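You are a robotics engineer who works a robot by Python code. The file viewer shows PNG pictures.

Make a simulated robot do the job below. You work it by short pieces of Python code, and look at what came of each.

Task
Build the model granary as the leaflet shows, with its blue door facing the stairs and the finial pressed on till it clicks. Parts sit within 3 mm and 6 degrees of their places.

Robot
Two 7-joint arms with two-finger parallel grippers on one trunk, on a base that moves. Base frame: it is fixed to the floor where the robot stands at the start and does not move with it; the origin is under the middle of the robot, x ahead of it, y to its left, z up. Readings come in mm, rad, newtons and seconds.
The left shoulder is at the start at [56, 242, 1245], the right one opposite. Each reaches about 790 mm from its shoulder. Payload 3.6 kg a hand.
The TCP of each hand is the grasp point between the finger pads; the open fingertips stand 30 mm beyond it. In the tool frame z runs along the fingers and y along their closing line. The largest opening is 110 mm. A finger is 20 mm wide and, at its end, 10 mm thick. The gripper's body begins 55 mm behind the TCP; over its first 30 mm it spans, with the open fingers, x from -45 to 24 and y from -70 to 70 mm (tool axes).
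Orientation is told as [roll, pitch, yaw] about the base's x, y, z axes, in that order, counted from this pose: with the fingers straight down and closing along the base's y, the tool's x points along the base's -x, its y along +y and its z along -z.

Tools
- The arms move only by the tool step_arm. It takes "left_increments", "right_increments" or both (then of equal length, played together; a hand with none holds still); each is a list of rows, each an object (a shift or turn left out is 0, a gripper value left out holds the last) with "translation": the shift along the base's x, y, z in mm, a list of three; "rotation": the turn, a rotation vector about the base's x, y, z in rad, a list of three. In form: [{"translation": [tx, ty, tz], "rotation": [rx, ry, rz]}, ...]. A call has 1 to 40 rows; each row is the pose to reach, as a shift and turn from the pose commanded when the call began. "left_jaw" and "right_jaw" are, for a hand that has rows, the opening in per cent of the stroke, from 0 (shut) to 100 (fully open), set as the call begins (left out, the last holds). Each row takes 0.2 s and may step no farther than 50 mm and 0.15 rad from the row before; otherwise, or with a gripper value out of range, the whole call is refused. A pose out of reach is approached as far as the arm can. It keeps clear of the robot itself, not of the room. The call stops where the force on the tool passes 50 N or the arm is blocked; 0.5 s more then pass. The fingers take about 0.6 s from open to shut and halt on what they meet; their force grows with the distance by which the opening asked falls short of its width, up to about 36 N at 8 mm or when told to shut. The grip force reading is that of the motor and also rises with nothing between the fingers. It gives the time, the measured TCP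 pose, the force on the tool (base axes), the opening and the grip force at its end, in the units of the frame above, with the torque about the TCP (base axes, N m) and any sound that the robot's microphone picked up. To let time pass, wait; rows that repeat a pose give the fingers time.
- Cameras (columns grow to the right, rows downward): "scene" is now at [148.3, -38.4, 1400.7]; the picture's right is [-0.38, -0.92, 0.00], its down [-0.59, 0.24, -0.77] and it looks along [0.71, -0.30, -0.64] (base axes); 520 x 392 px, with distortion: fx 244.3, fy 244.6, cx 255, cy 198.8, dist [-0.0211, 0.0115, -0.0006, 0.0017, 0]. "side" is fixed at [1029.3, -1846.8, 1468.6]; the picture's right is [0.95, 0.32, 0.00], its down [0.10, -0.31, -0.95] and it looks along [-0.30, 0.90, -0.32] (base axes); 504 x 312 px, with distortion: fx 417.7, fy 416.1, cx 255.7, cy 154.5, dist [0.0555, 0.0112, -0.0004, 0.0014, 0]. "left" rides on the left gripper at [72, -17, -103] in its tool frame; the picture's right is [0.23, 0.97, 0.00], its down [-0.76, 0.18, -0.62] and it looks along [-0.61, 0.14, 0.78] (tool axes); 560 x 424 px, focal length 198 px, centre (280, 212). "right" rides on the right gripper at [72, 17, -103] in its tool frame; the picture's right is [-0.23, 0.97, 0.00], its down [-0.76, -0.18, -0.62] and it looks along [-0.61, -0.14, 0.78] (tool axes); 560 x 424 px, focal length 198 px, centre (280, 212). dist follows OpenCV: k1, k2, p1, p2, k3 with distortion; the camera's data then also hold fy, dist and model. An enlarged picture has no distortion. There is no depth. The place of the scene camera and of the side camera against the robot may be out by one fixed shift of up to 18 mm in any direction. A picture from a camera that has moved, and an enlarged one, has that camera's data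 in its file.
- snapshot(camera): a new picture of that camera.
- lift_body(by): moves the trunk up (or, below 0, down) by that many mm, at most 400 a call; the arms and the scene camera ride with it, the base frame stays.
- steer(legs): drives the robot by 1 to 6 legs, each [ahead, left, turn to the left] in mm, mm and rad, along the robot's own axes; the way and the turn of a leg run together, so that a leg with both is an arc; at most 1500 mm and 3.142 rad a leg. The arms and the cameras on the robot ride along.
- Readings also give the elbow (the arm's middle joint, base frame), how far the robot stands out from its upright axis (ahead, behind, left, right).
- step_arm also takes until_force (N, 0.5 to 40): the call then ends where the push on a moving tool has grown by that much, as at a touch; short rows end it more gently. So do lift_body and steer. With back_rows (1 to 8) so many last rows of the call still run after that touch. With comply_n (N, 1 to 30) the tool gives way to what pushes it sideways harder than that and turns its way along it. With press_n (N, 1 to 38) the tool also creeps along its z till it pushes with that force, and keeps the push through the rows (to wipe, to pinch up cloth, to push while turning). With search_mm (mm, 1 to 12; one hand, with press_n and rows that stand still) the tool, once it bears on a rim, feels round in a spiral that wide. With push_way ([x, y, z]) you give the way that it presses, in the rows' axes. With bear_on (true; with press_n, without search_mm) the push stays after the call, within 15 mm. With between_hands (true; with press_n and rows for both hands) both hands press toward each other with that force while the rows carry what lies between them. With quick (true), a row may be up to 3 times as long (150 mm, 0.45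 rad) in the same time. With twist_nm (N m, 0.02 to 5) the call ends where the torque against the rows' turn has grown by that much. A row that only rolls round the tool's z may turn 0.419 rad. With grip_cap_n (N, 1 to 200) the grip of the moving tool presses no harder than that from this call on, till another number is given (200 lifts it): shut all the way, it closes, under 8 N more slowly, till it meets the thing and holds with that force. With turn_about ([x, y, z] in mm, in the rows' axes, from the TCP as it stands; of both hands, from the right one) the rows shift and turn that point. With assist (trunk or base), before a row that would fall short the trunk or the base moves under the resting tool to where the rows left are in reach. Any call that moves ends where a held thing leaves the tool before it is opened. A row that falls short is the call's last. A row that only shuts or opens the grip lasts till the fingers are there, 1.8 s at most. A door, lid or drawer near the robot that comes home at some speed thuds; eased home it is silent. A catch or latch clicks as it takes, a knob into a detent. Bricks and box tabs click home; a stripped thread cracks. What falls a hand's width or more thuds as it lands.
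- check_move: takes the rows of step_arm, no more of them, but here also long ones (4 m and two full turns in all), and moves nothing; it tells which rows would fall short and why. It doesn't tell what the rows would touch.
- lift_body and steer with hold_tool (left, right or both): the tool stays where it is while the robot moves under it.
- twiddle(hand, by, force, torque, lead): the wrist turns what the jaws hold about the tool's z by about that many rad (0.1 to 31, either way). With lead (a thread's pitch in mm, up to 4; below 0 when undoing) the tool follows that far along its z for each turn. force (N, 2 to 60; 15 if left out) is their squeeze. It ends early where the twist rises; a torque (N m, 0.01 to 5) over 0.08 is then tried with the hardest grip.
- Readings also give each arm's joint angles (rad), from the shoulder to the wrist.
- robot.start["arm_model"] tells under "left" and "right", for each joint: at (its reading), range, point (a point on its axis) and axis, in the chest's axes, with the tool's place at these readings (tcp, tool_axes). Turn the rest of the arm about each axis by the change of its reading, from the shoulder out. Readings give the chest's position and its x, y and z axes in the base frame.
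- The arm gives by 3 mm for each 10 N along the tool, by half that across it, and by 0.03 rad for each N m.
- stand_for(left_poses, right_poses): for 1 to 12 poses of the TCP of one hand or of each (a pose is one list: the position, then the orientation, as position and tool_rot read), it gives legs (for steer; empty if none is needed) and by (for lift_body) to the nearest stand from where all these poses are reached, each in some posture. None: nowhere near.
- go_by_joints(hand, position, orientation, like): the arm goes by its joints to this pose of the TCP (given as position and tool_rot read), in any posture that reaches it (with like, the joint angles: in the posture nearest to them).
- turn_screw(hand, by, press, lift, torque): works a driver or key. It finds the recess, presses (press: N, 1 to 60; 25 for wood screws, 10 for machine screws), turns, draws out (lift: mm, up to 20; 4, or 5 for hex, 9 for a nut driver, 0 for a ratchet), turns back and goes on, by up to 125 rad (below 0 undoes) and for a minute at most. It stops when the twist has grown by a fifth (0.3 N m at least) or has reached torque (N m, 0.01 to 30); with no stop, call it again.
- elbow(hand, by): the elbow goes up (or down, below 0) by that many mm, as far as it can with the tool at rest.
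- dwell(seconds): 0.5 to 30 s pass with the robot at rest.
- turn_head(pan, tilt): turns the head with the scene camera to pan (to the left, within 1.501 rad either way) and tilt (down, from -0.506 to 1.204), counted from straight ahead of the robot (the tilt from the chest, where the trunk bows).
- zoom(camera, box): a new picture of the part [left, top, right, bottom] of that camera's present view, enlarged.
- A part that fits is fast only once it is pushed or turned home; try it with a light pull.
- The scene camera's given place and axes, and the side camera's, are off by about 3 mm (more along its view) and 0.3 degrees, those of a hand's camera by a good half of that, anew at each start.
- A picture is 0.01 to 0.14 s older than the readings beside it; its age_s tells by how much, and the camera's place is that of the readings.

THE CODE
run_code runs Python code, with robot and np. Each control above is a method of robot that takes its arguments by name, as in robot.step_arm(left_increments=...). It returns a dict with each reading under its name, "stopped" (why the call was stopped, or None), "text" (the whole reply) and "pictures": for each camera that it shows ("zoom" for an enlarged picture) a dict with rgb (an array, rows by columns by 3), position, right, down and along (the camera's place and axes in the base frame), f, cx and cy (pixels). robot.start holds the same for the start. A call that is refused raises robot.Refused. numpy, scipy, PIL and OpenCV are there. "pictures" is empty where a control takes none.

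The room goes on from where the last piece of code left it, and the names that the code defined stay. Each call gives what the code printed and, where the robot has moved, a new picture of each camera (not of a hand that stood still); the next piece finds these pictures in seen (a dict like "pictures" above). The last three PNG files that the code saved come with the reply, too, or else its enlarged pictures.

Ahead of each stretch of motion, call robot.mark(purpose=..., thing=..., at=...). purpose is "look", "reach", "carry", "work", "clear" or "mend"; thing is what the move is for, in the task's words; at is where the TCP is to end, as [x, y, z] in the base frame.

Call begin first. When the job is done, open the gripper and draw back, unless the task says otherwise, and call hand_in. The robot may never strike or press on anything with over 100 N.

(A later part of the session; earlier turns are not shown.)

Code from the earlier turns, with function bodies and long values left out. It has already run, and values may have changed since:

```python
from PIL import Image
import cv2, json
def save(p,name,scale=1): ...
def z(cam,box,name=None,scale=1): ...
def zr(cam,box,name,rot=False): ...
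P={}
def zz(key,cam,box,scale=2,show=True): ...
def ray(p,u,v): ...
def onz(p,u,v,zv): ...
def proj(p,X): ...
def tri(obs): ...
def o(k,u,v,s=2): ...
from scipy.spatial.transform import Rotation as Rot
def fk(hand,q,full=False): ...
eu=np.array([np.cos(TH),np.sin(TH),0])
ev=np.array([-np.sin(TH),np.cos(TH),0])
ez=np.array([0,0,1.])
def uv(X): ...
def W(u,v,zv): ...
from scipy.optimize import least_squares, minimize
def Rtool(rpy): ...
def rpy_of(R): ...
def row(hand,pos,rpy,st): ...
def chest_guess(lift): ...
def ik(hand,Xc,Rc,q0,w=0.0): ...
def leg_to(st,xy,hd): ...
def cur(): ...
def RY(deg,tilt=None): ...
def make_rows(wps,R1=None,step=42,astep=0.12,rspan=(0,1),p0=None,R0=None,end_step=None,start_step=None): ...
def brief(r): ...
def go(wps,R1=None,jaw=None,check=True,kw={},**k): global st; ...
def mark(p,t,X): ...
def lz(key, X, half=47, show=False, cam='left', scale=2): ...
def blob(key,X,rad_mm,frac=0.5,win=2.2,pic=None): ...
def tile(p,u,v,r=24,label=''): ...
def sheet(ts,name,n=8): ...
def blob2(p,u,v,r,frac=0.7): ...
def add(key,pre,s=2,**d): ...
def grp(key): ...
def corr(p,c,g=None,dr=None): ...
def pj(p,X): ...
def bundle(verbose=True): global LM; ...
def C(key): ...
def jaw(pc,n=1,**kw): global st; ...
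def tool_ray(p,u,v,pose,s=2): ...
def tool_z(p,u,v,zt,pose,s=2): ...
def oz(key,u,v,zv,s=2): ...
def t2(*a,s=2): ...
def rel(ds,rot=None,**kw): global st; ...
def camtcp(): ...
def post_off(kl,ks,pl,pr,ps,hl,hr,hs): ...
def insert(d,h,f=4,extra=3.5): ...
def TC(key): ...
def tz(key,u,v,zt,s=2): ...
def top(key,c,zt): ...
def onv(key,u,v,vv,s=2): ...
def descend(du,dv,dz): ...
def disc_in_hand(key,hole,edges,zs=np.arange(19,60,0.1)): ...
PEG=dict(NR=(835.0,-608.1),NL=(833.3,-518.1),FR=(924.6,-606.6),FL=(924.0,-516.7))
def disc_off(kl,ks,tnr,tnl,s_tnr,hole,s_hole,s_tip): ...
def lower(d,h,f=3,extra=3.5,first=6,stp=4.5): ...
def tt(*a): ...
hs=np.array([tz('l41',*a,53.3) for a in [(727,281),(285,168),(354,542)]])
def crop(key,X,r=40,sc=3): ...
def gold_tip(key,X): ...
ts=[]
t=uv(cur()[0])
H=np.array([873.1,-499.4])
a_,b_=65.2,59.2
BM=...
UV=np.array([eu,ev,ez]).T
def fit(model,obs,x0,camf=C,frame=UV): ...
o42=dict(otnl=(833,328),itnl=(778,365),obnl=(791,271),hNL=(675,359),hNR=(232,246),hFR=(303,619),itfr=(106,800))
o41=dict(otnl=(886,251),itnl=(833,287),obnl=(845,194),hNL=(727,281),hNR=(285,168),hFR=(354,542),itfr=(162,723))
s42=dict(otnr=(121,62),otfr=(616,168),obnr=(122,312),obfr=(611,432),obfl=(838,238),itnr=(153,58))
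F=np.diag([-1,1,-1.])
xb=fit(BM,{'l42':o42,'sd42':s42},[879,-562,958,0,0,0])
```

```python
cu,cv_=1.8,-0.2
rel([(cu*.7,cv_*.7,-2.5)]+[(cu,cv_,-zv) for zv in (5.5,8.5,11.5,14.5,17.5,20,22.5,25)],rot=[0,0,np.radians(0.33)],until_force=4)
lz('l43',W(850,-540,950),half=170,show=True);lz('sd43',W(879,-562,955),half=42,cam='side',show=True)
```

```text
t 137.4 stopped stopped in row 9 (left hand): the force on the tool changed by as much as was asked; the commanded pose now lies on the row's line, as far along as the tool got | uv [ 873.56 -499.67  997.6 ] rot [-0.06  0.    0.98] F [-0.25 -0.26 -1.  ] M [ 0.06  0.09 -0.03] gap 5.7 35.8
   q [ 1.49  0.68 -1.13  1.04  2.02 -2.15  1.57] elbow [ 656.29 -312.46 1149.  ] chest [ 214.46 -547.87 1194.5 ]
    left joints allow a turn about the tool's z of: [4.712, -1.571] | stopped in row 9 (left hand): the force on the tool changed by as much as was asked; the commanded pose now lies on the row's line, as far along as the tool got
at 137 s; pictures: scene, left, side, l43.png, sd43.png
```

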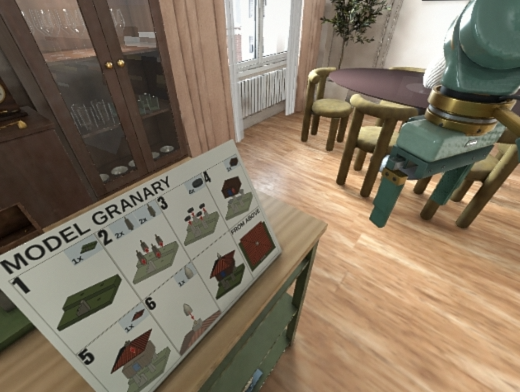

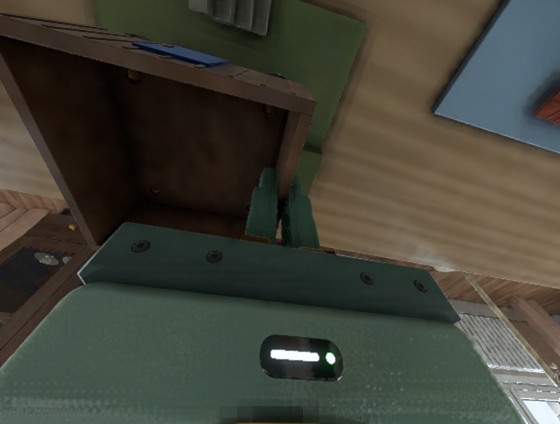

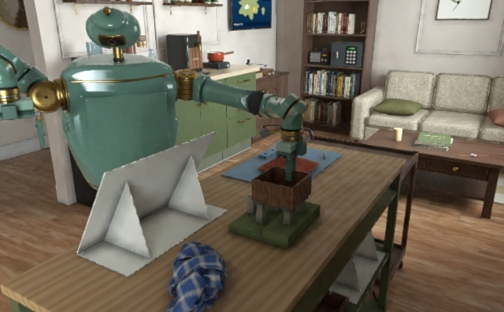

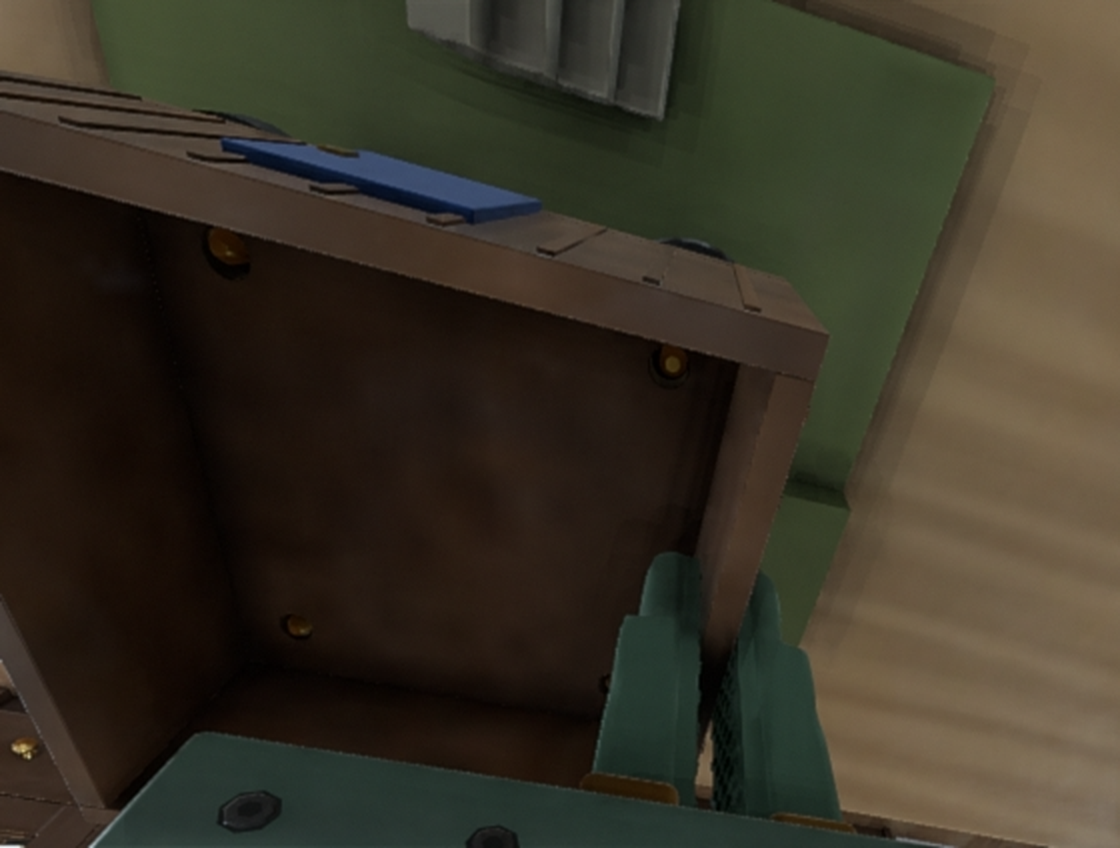

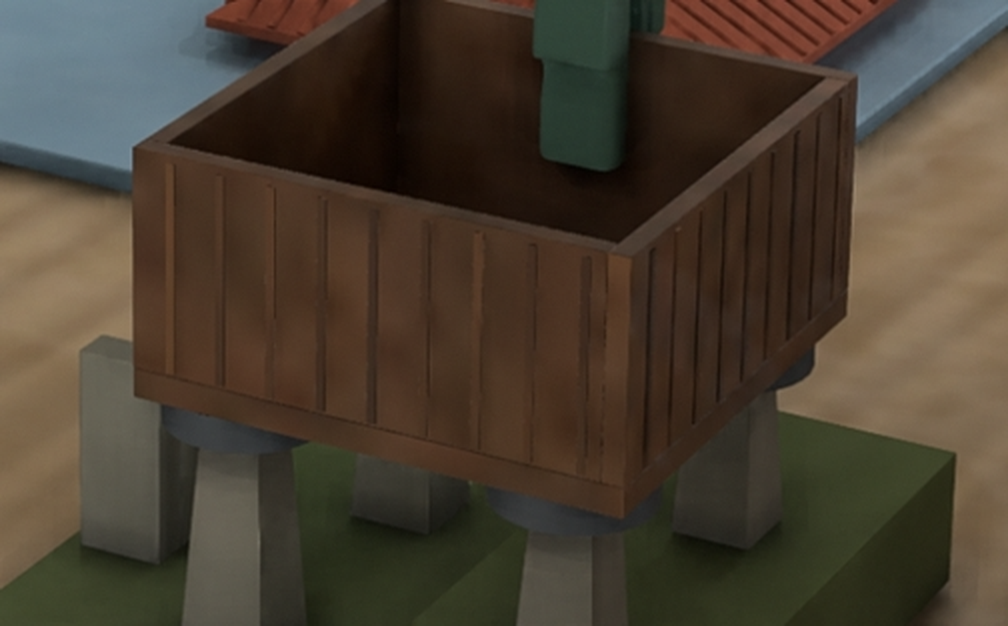

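```python
for zc in (918,920,922):
    X=np.array([oz('l2_r',*a,zc) for a in [(448,336),(587,378),(465,552),(330,510)]]);print(zc,X.mean(0),np.linalg.norm(X-np.roll(X,1,0),axis=1))
print(t2(('l2_r',509,458),('side_mat',578,233),('s0_posts',922,53)))
t=uv(cur()[0])
mark('clear','granary body',W(t[0],t[1],1045))
jaw(36)
G=W(688,-132.7,938)
mark('reach','roof',G)
go([W(t[0],t[1],1025),W(t[0]-1,t[1]+3,1046),W(840,-420,1050),W(740,-230,1020),W(692,-140,985),W(688,-132.7,966)],RY(-0.5),end_step=5,start_step=10)
lz('l44',W(690,-132,918),half=55,show=True);lz('sd44',W(690,-132,915),half=42,cam='side',show=True);lz('sd44_b',W(879,-562,965),half=48,cam='side',show=True)
```

```text
918 [ 689.3  -132.01  918.  ] [21.46 22.03 21.8  22.4 ]
920 [ 689.34 -133.61  920.  ] [21.34 21.91 21.68 22.28]
922 [ 689.39 -135.21  922.  ] [21.23 21.79 21.56 22.15]
(array([ 689.54, -132.38,  929.54]), [0.84, 0.23, 0.66])
t 138.1 stopped None | uv [ 873.83 -499.51  997.5 ] rot [-0.06  0.    1.1 ] F [-1.03  0.49  0.  ] M [0.01 0.02 0.01] gap 39.4 0.1
   q [ 1.49  0.67 -1.13  1.04  2.02 -2.15  1.57] elbow [ 656.29 -312.46 1149.  ] chest [ 214.56 -547.85 1194.5 ]
    left joints allow a turn about the tool's z of: [4.712, -1.571]
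14 rows
t 141.3 stopped None | uv [ 687.2  -133.12  964.9 ] rot [ 0.17 -0.11 -0.39] F [-0.13  0.59 -0.6 ] M [-0.03 -0.01 -0.02] gap 39.4 0.1
   q [ 1.32  1.95 -1.44  1.88  2.09 -1.55  0.89] elbow [ 420.71  -44.09 1229.8 ] chest [ 214.5  -545.71 1194.4 ]
    left joints allow a turn about the tool's z of: [4.014, -2.269]
at 141 s; pictures: scene, left, side, l44.png, sd44.png, sd44_b.png
```

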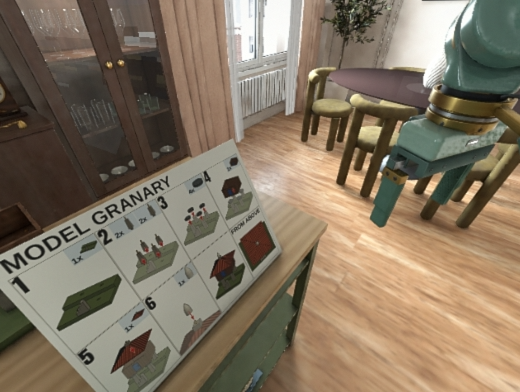

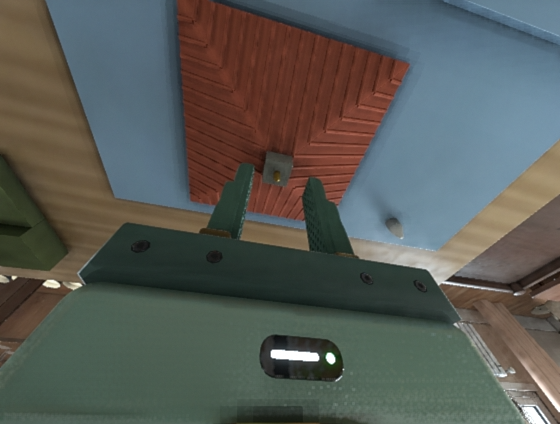

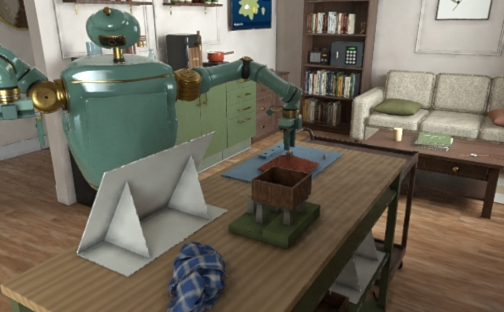

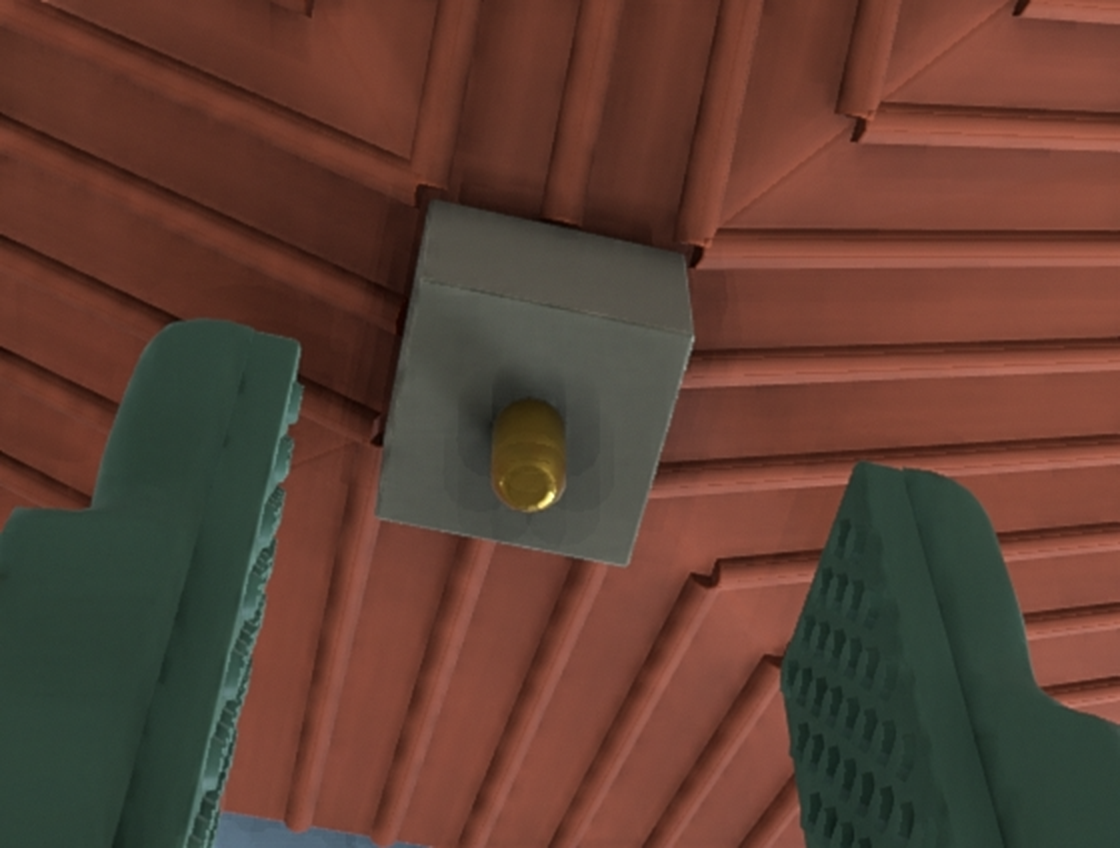

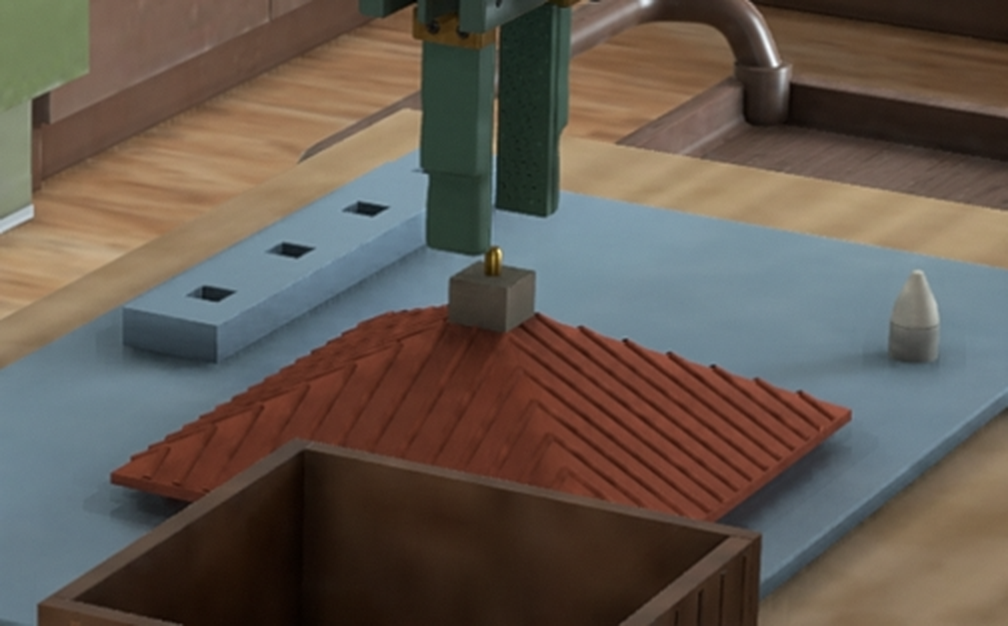

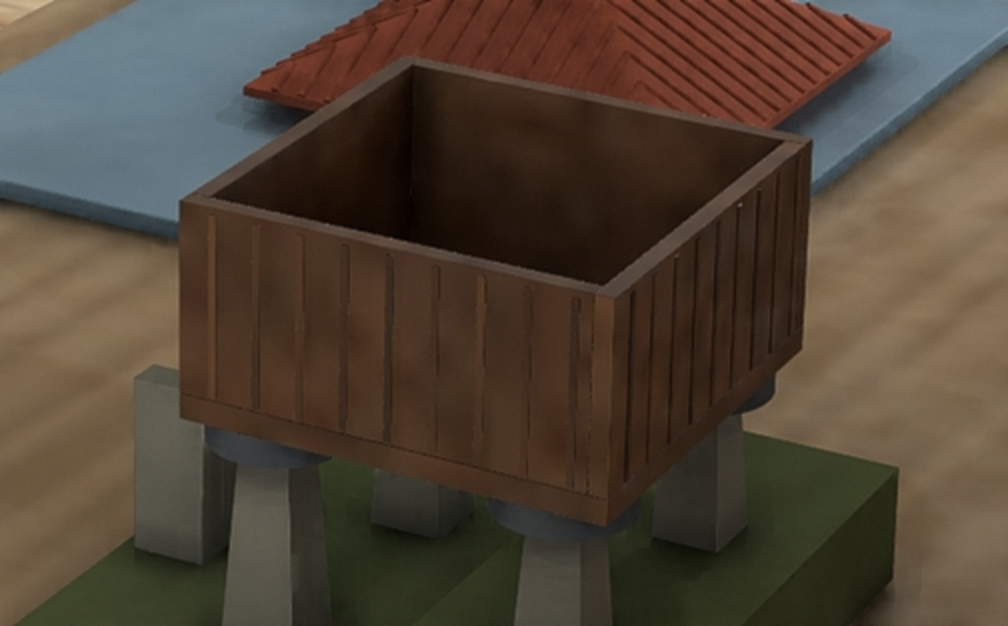

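```python
cc=[(422,279),(694,338),(628,565),(377,517)]
print(t2(('l44',422,279),('sd44',449,278)),t2(('l44',377,517),('sd44',503,287)),t2(('l44',628,565),('sd44',535,271)),t2(('l44',430,199),('sd44',448,322)),t2(('l44',526,487),('sd44',493,248)))
zt=964.9-919
X=np.array([tz('l44',*a,zt) for a in cc]);print(X,X.mean(0),camtcp());c=X.mean(0)
print('yaw',np.degrees(np.arctan2(X[1,0]-X[0,0]+X[2,0]-X[3,0],44)),np.degrees(np.arctan2(X[3,1]-X[0,1]+X[2,1]-X[1,1],44)))
dw=uv(cur()[1]@np.array([c[0]+2.5,c[1]-0.1,0]));print(dw)
assert np.linalg.norm(dw)<4
descend(dw[0],dw[1],28.5)
jaw(0)
lz('l45',W(690,-132,918),half=55,show=True);lz('l45_all',W(660,-132,880),half=190,show=True)
```

```text
(array([ 679.22, -145.  ,  920.2 ]), [0.4, 0.4]) (array([ 700.07, -145.21,  920.91]), [0.02, 0.02]) (array([ 700.8 , -123.2 ,  920.25]), [0.34, 0.34]) (array([ 679.2 , -145.07,  904.47]), [0.53, 0.53]) (array([ 690.12, -134.31,  929.71]), [0.4, 0.4])
[[  6.79 -12.75  45.9 ]
 [  6.82   9.34  45.9 ]
 [-14.8    9.4   45.9 ]
 [-15.03 -12.55  45.9 ]] [-4.05 -1.64 45.9 ] [ 686.11 -132.58  964.8 ]
yaw 0.32655530432281366 0.34773581883981364
[ 1.54 -1.75 -0.  ]
t 142.5 stopped None | uv [ 691.77 -134.77  937.7 ] rot [ 0.17 -0.11 -0.39] F [ 0.28 -0.35  0.5 ] M [0.04 0.07 0.01] gap 39.4 0.1
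   q [ 1.3   1.91 -1.5   1.86  2.02 -1.45  0.86] elbow [ 432.36  -44.88 1224.9 ] chest [ 214.38 -545.63 1194.5 ]
    left joints allow a turn about the tool's z of: [4.014, -2.269]
t 143.0 stopped None | uv [ 691.84 -134.65  937.3 ] rot [ 0.17 -0.11 -0.39] F [-0.98 -0.22  0.1 ] M [ 0.06 -0.08  0.03] gap 21.8 35.7
   q [ 1.3   1.91 -1.5   1.86  2.02 -1.45  0.86] elbow [ 432.36  -44.88 1224.9 ] chest [ 214.38 -545.63 1194.5 ]
    left joints allow a turn about the tool's z of: [4.014, -2.269]
at 143 s; pictures: scene, left, side, l45.png, l45_all.png
```

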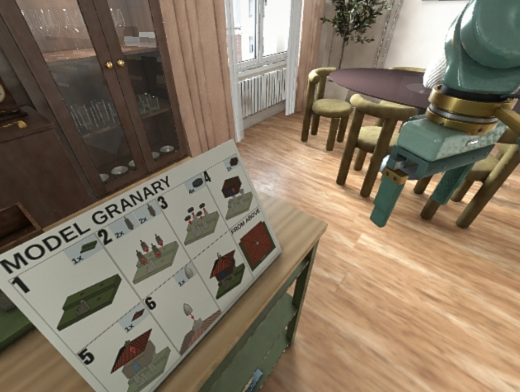

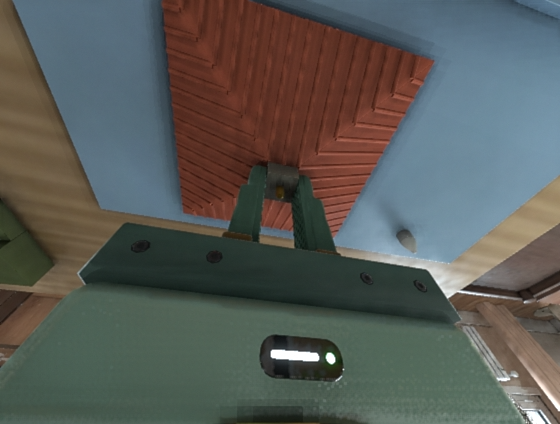

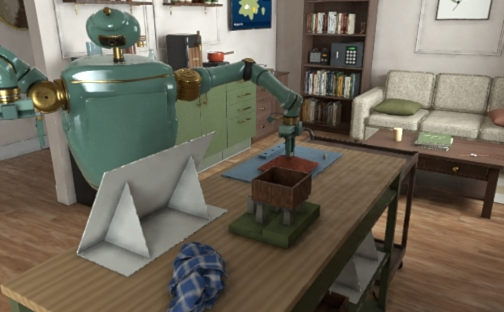

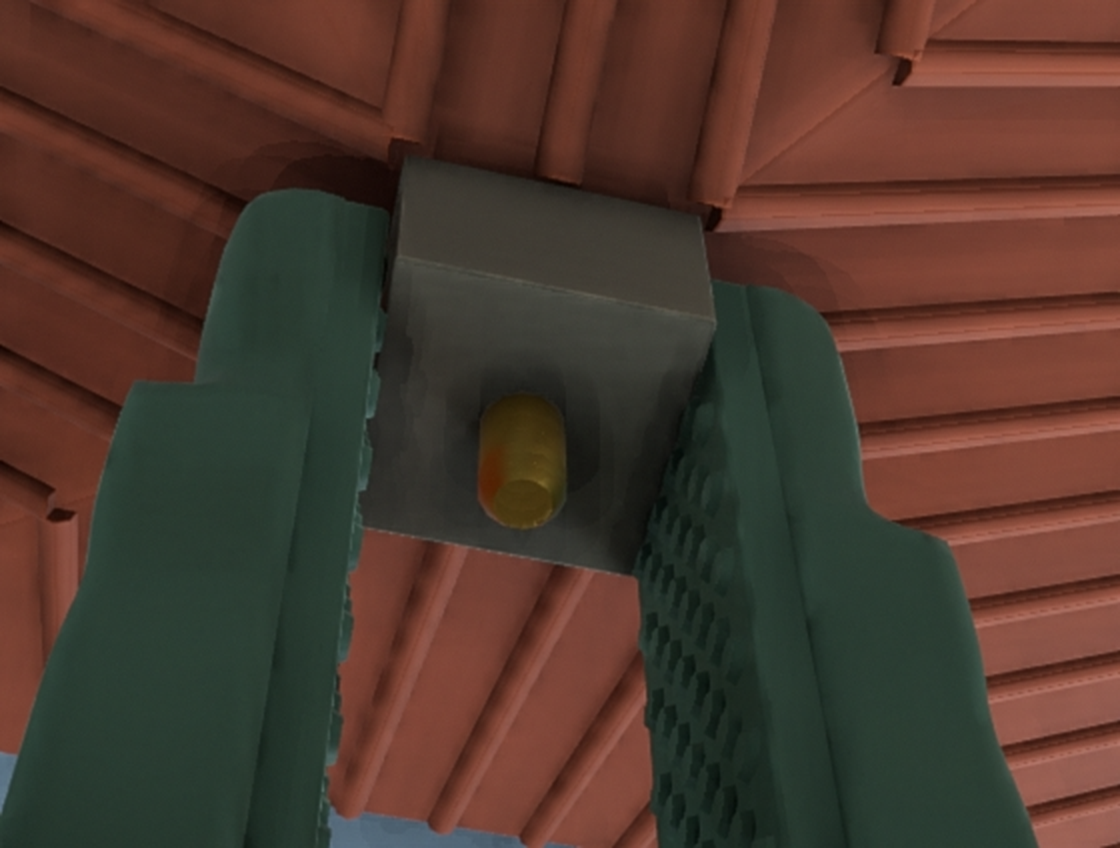

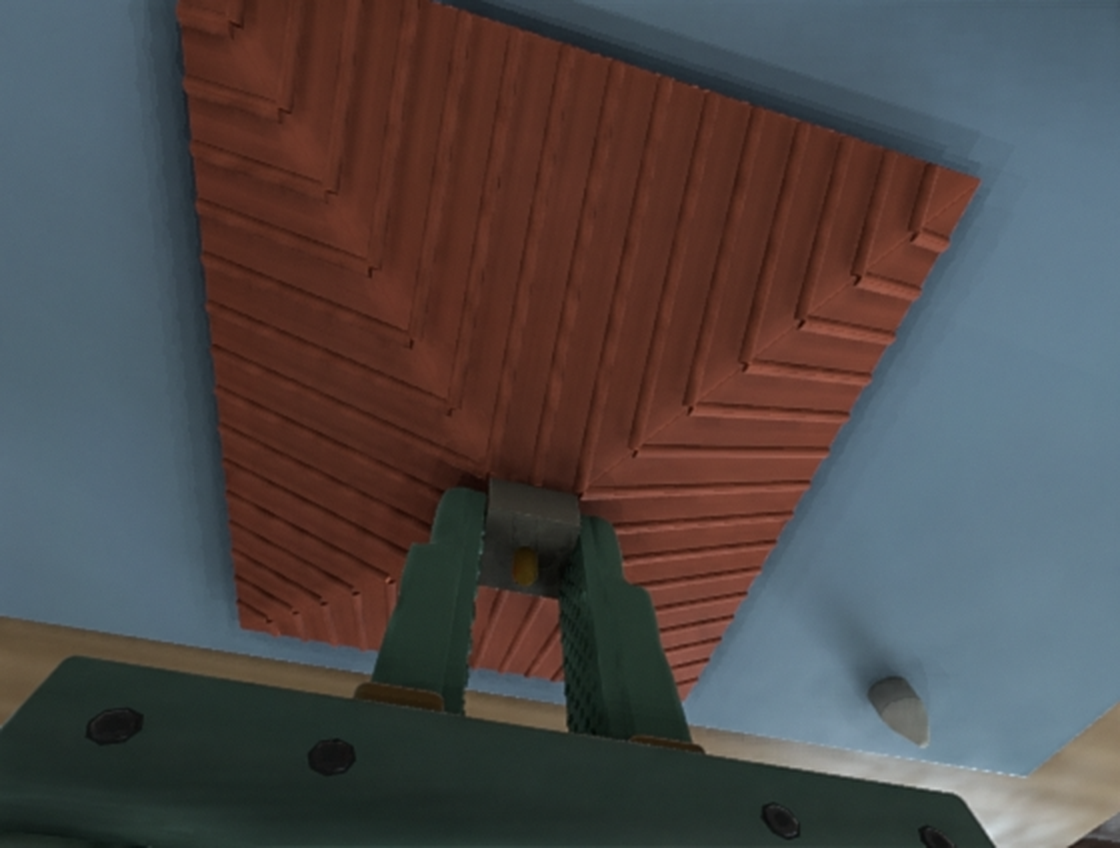

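```python
zt=937.3-920.3
X=np.array([tz('l45',*a,zt) for a in [(397,256),(715,322)]]);print(X,tz('l45',522,501,zt-9.5),[tz('l45_all',*a,937.3-861) for a in [(981,179),(241,627)]])
s44=dict(otnr=(180,200),otfr=(613,297),obnr=(181,417),obfr=(608,528),obfl=(802,350),otfl=(812,141),otnl=(408,57))
def fit3(model,obs,x0,zfix,camf=C):
    cams={k:camf(k) for k in obs}
    def f(x):
        R=Rot.from_euler('z',x[2],degrees=True).as_matrix()
        return np.concatenate([pj(cams[k],UV@(np.r_[x[:2],zfix]+R@np.array(model[n],float)))[0]-((np.array(a)+.5)/2-.5) for k,dd in obs.items() for n,a in dd.items()])
    r=least_squares(f,np.array(x0,float));print('fit3',r.x,'rms',round(float(np.sqrt((r.fun**2).mean())),2));return r.x
fit3(BM,{'sd44_b':s44},[879,-562,1],935)
o43=dict(otnl=(828,335),itnl=(773,372),obnl=(786,278),hNL=(669,366),hNR=(227,252),hFR=(297,626))
fit(BM,{'l43':o43,'sd44_b':s44},[879,-562,935,0,0,0])
cx=tz('l45',522,501,zt-9.5)
t=uv(cur()[0]);H=np.array([879.4+cx[0],-562.3-cx[1]]);print(H)
mark('carry','roof',W(*H,1081))
go([W(t[0],t[1],965),W(t[0]+12,t[1]-20,1030),W(770,-270,1100),W(850,-450,1118),W(H[0]-2,H[1]+8,1113),W(*H,1102)],RY(0.9),step=36,end_step=4,start_step=8)
print(camtcp())
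lz('l46_all',W(850,-562,1040),half=190,show=True);lz('sd46',W(879,-562,1020),half=52,cam='side',show=True)
```

```text
[[ 10.48 -11.05  17.  ]
 [ 10.5   10.85  17.  ]] [-0.41 -0.04  7.5 ] [array([94.67, 93.02, 76.3 ]), array([-93.55, -93.89,  76.3 ])]
fit3 [ 881.36 -563.72    0.72] rms 0.88
fit [ 880.19 -562.95  934.49   -0.07    0.01    1.1 ] rms 1.13 max 2.45
[ 878.99 -562.26]
19 rows
t 147.1 stopped None | uv [ 878.71 -564.49 1100.7 ] rot [0.06 0.06 0.75] F [-0.15  0.68 -2.1 ] M [-0.02 -0.02 -0.04] gap 21.4 35.7
   q [ 1.77  0.43 -1.21  0.71  2.19 -2.37  1.65] elbow [ 654.83 -393.7  1216.  ] chest [ 214.46 -546.95 1194.1 ]
    left joints allow a turn about the tool's z of: [4.887, -1.571]
[ 877.18 -562.36 1101.25]
at 147 s; pictures: scene, left, side, l46_all.png, sd46.png
```

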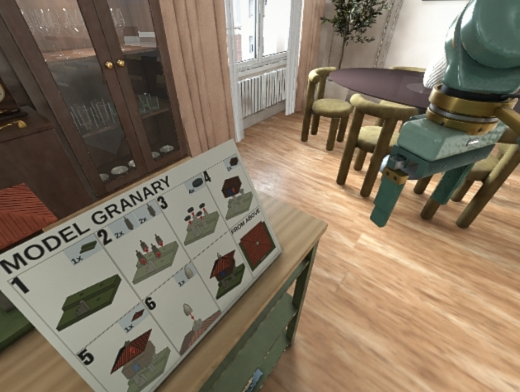

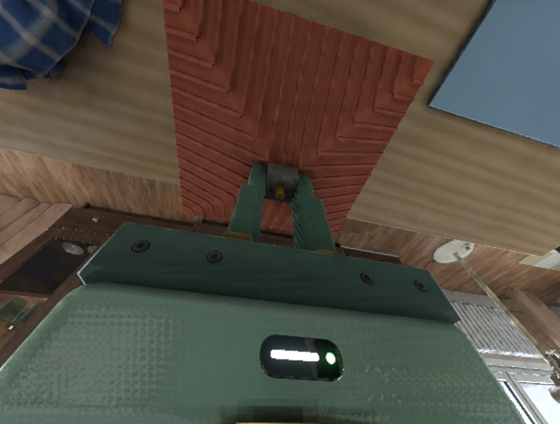

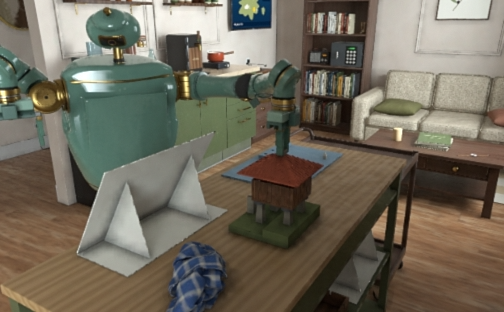

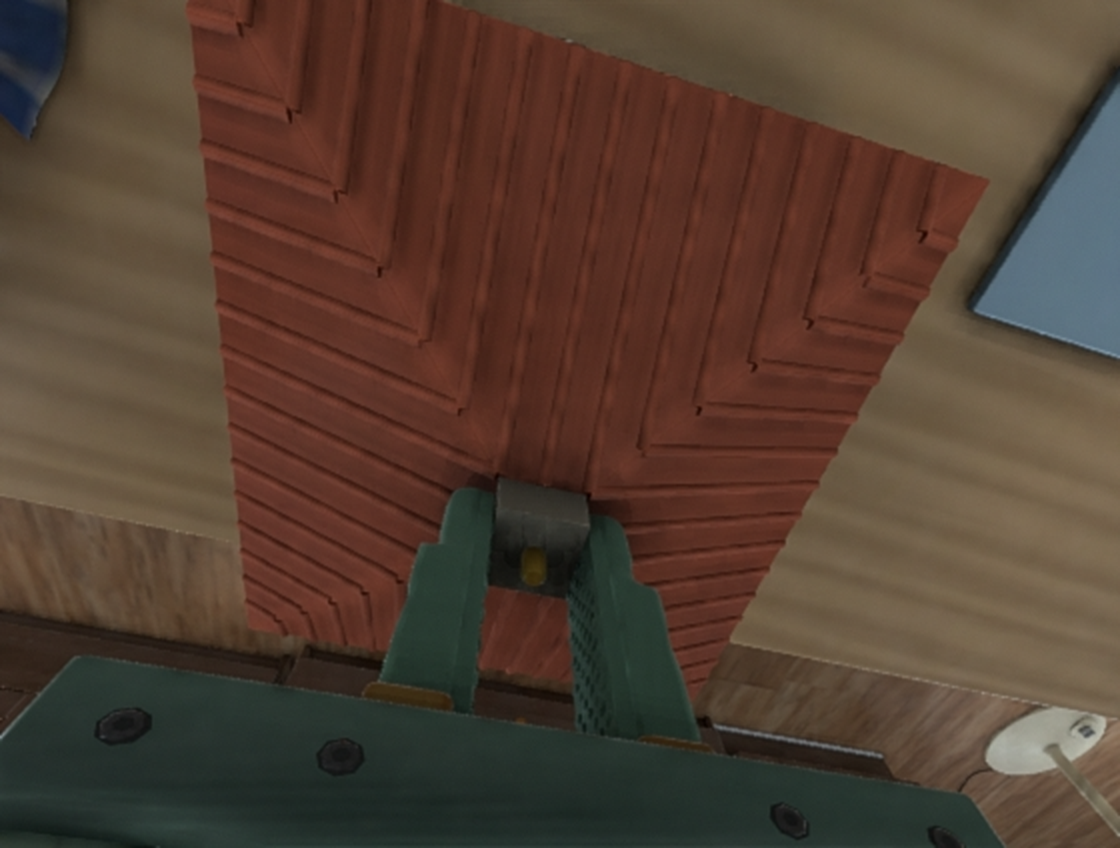

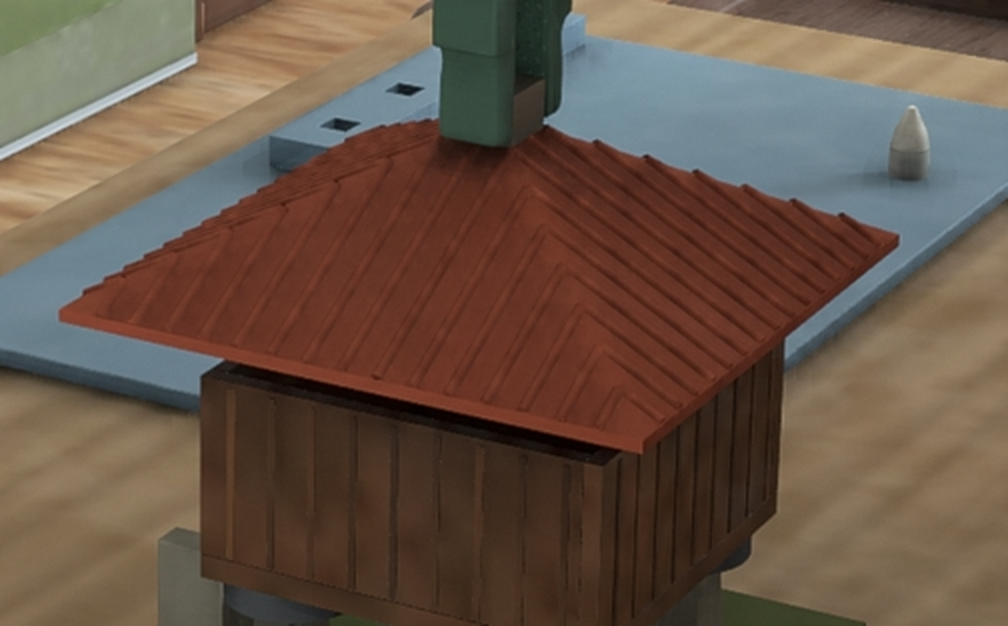

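```python
zz('sc46','scene',[0,180,90,275]);lz('l46_m',W(810,-305,848),half=47,show=True);lz('sd46_b',W(900,-600,1000),half=42,cam='side',show=True)
```

```text
at 147 s; pictures: sc46.png, l46_m.png, sd46_b.png
```

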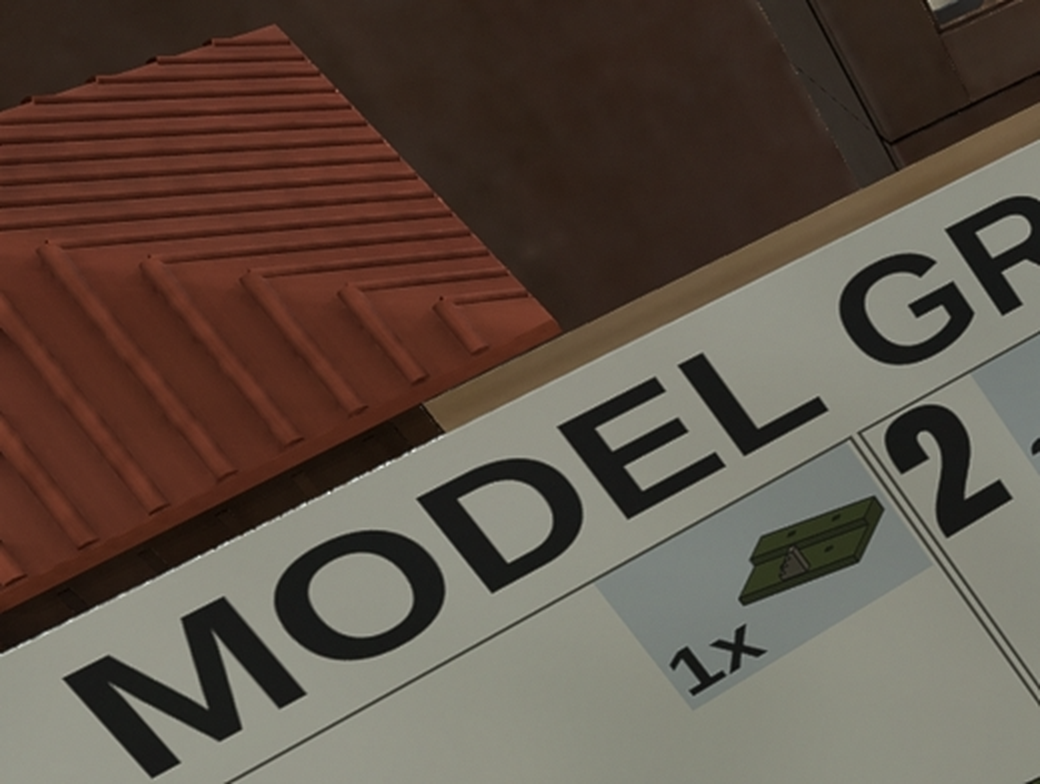

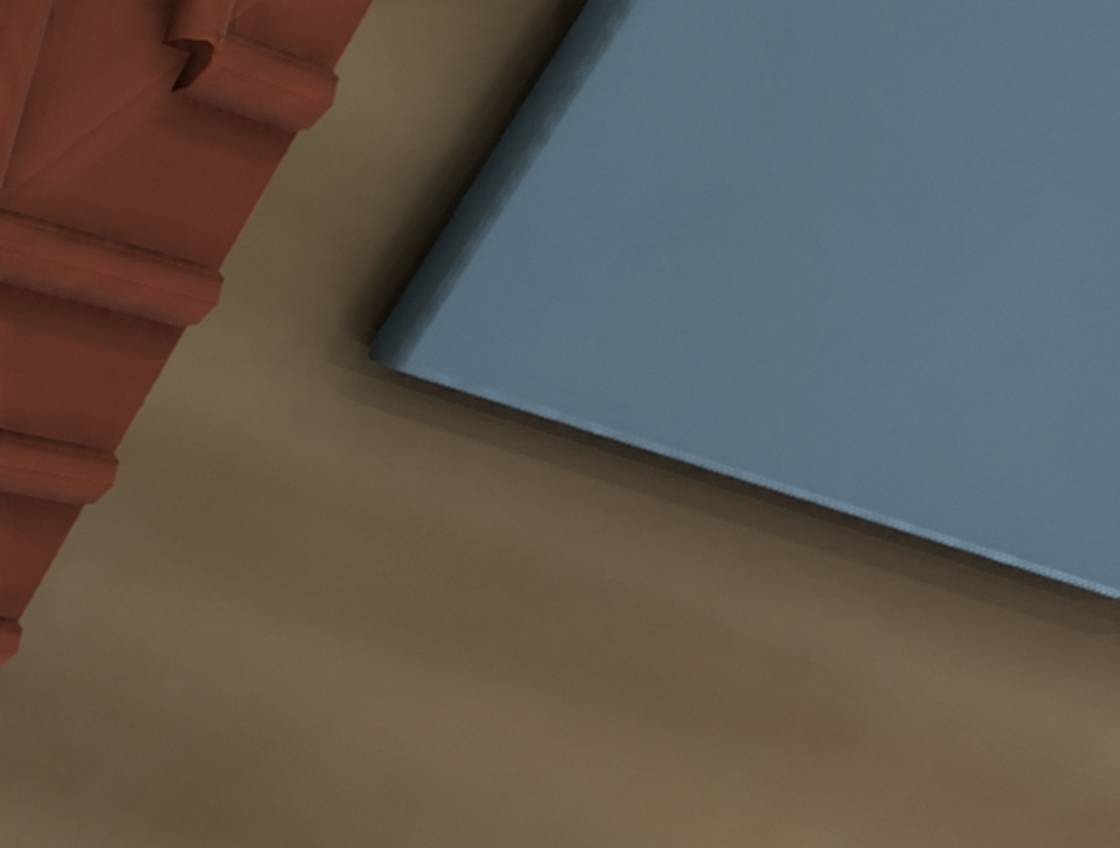

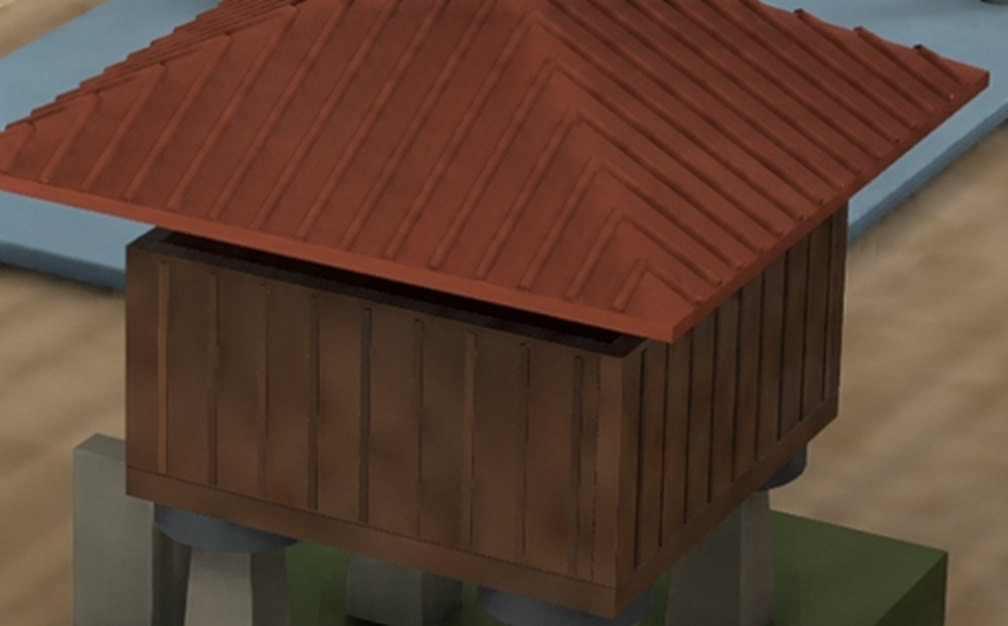

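```python
def onu(key,u,v,uu,s=2):
    o_,d=ray(C(key),(u+.5)/s-.5,(v+.5)/s-.5);return uv(o_+d*(uu-o_@eu)/(d@eu))
r_=94.1
RM=dict(nr=(-r_,-r_,0),fr=(r_,-r_,0),fl=(r_,r_,0),nl=(-r_,r_,0),pin=(0,0,68.7))
xb=fit(BM,{'l43':o43,'sd46':dict(otnr=(201,376),otfr=(603,466),obnr=(201,577),obfl=(776,512)),'sd44_b':s44},[879,-562,935,0,0,0])
xb3=fit3(BM,{'sd46':dict(otnr=(201,376),otfr=(603,466),obnr=(201,577),obfl=(776,512)),'sd46_b':dict(otnr=(126,246),otfr=(623,358),obnr=(127,494),obfr=(615,617),obfl=(836,414))},[879,-562,1],934.5)
sr={'sd46':dict(nr=(59,310),fr=(643,440),fl=(899,234)),'sd46_b':dict(fr=(673,325),fl=(990,71))}
hr={'l46_all':dict(nl=(990,180),fr=(248,628),pin=(533,577))}
xr=fit(RM,{**sr,**hr},[879,-562,1024,0,0,0]);fit(RM,hr,[879,-562,1024,0,0,0]);fit3(RM,sr,[879,-562,1],1024.4)
print('scene: roof nr',onu('sc46',556,321,xr[0]-94.1+1.5),'fr',onu('sc46',276,25,xr[0]+94.1+1.5),'body edge',onu('sc46',422,403,xb[0]-65.2+1.1),onu('sc46',441,433,xb[0]-65.2+1.1))
print('mat corner now',oz('l46_m',372,355,842.5),'before',oz('l42_b',1046,430,842.5))
```

```text
fit [ 880.21 -562.89  934.57    0.04    0.      1.11] rms 1.12 max 2.37
fit3 [ 880.28 -562.56    1.16] rms 1.12
fit [ 876.88 -562.8  1024.54   -0.07    0.21    1.  ] rms 0.37 max 0.73
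fit [ 876.56 -563.09 1024.86   -0.3     0.45    0.93] rms 0.0 max 0.0
fit3 [ 877.1  -562.89    0.91] rms 0.31
scene: roof nr [ 784.28 -657.04 1028.67] fr [ 972.48 -654.41 1027.55] body edge [ 816.11 -629.27 1004.44] [ 816.11 -628.53  995.02]
mat corner now [ 808.4  -330.52  842.5 ] before [ 808.94 -331.02  842.5 ]
at 147 s; pictures: none, as the robot has not moved
```

```python
cu,cv_=3.1,-0.3
rel([(cu*.7,cv_*.7,-2.5)]+[(cu,cv_,-zv) for zv in (5.5,8.5,11,13.5,16,18.5,21,23.5)],rot=[0,0,np.radians(0.1)],until_force=4)
lz('l47_all',W(850,-562,1020),half=190,show=True);lz('sd47',W(879,-562,1000),half=52,cam='side',show=True)
```

```text
t 149.6 stopped stopped in row 9 (left hand): the force on the tool changed by as much as was asked; the commanded pose now lies on the row's line, as far along as the tool got | uv [ 881.24 -562.5  1082.5 ] rot [ 0.06 -0.06  0.75] F [-0.74 -1.29 -0.9 ] M [ 0.08 -0.07 -0.02] gap 21.4 36.3
   q [ 1.73  0.44 -1.2   0.72  2.14 -2.31  1.61] elbow [ 657.08 -390.44 1207.3 ] chest [ 214.23 -546.79 1194.1 ]
    left joints allow a turn about the tool's z of: [4.712, -1.571] | stopped in row 9 (left hand): the force on the tool changed by as much as was asked; the commanded pose now lies on the row's line, as far along as the tool got
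at 150 s; pictures: scene, left, side, l47_all.png, sd47.png
```

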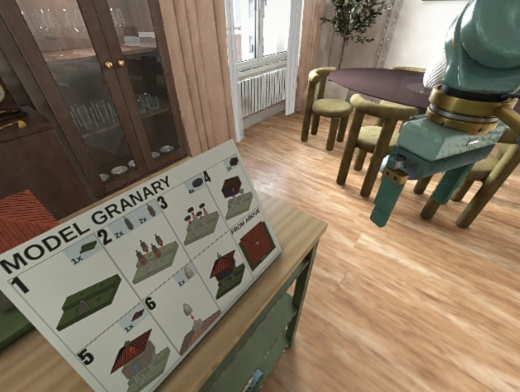

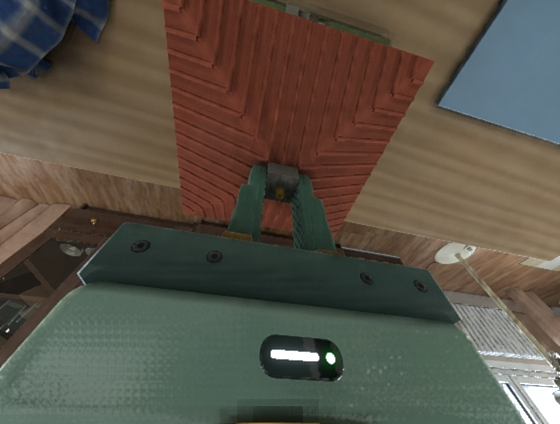

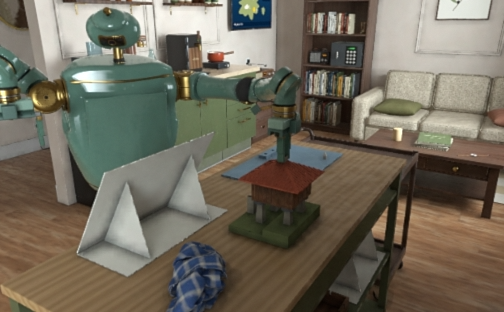

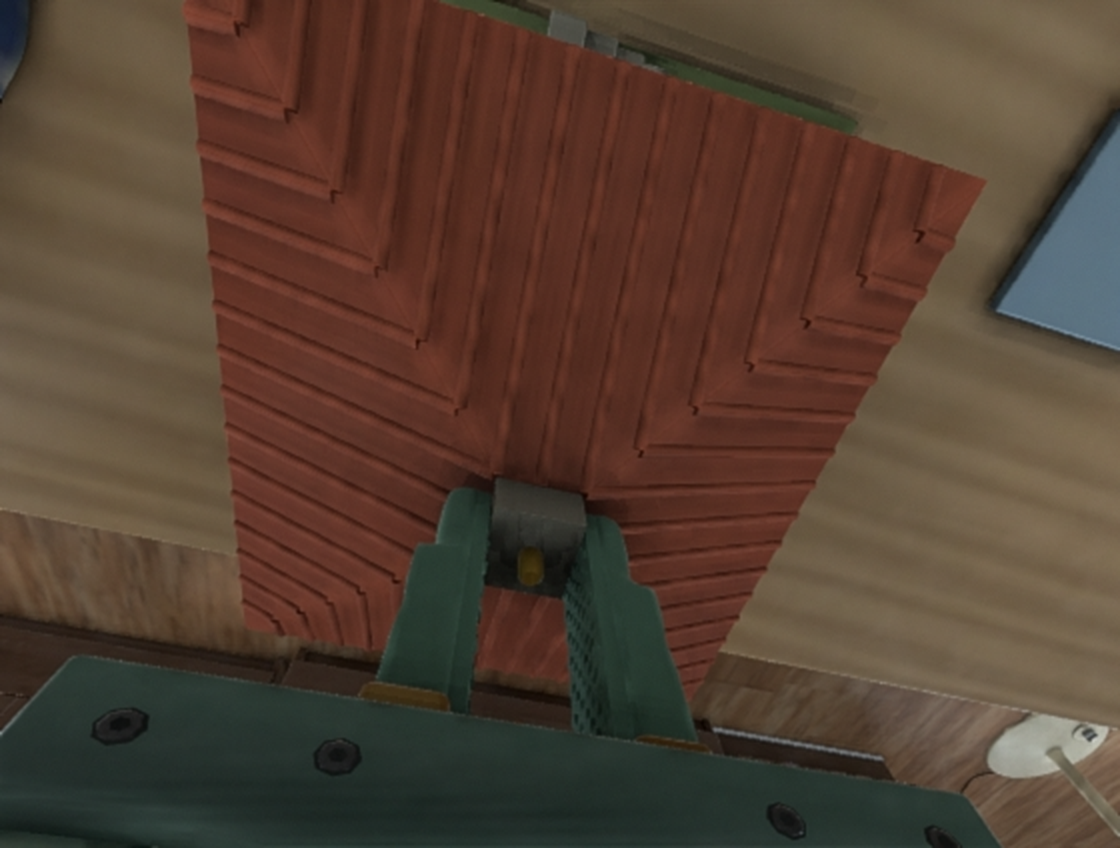

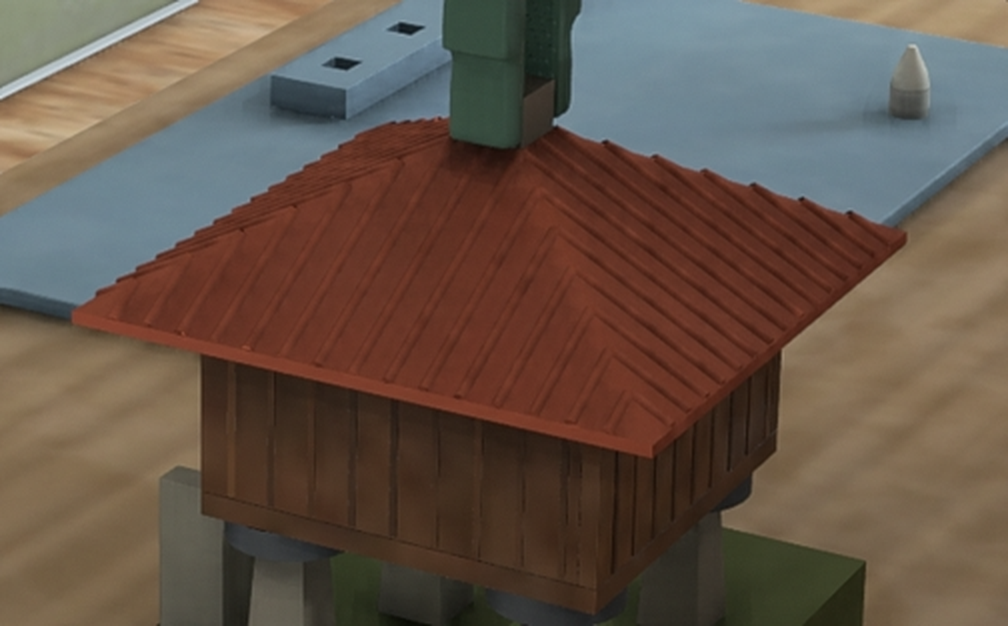

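```python
sr={'sd47':dict(nr=(72,311),fr=(654,444),fl=(907,232))}
hr={'l47_all':dict(nl=(987,180),fr=(245,628),pin=(530,577))}
fit(RM,{**sr,**hr},[879,-562,1005,0,0,0])
fit3(BM,{'sd47':dict(obnr=(202,513),obfr=(596,614),obfl=(776,449))},[879,-562,1],934.5)
print('fin',t2(('l2_f',526,445),('l40',982,578),('sd44',918,271),('l41',1014,582)))
lz('sd47_f',W(768,58,865),half=42,cam='side');a=P['sd47_f']['rgb'];c=proj(C('sd47_f'),W(768,58,865))[0].astype(int)
Image.fromarray(a[c[1]-35:c[1]+35,c[0]-35:c[0]+35]).resize((700,700),Image.BICUBIC).save('a.png');save(P['l40_f'],'b.png',2);save(P['l29_f'],'c.png',2);print(c)
```

```text
fit [ 880.95 -562.75 1005.77   -0.11    0.1     0.91] rms 0.38 max 0.72
fit3 [ 879.91 -561.39    0.92] rms 1.11
fin (array([767.38,  55.59, 881.16]), [0.19, 0.96, 1.54, 0.68])
[246 145]
at 150 s; pictures: a.png, b.png, c.png
```

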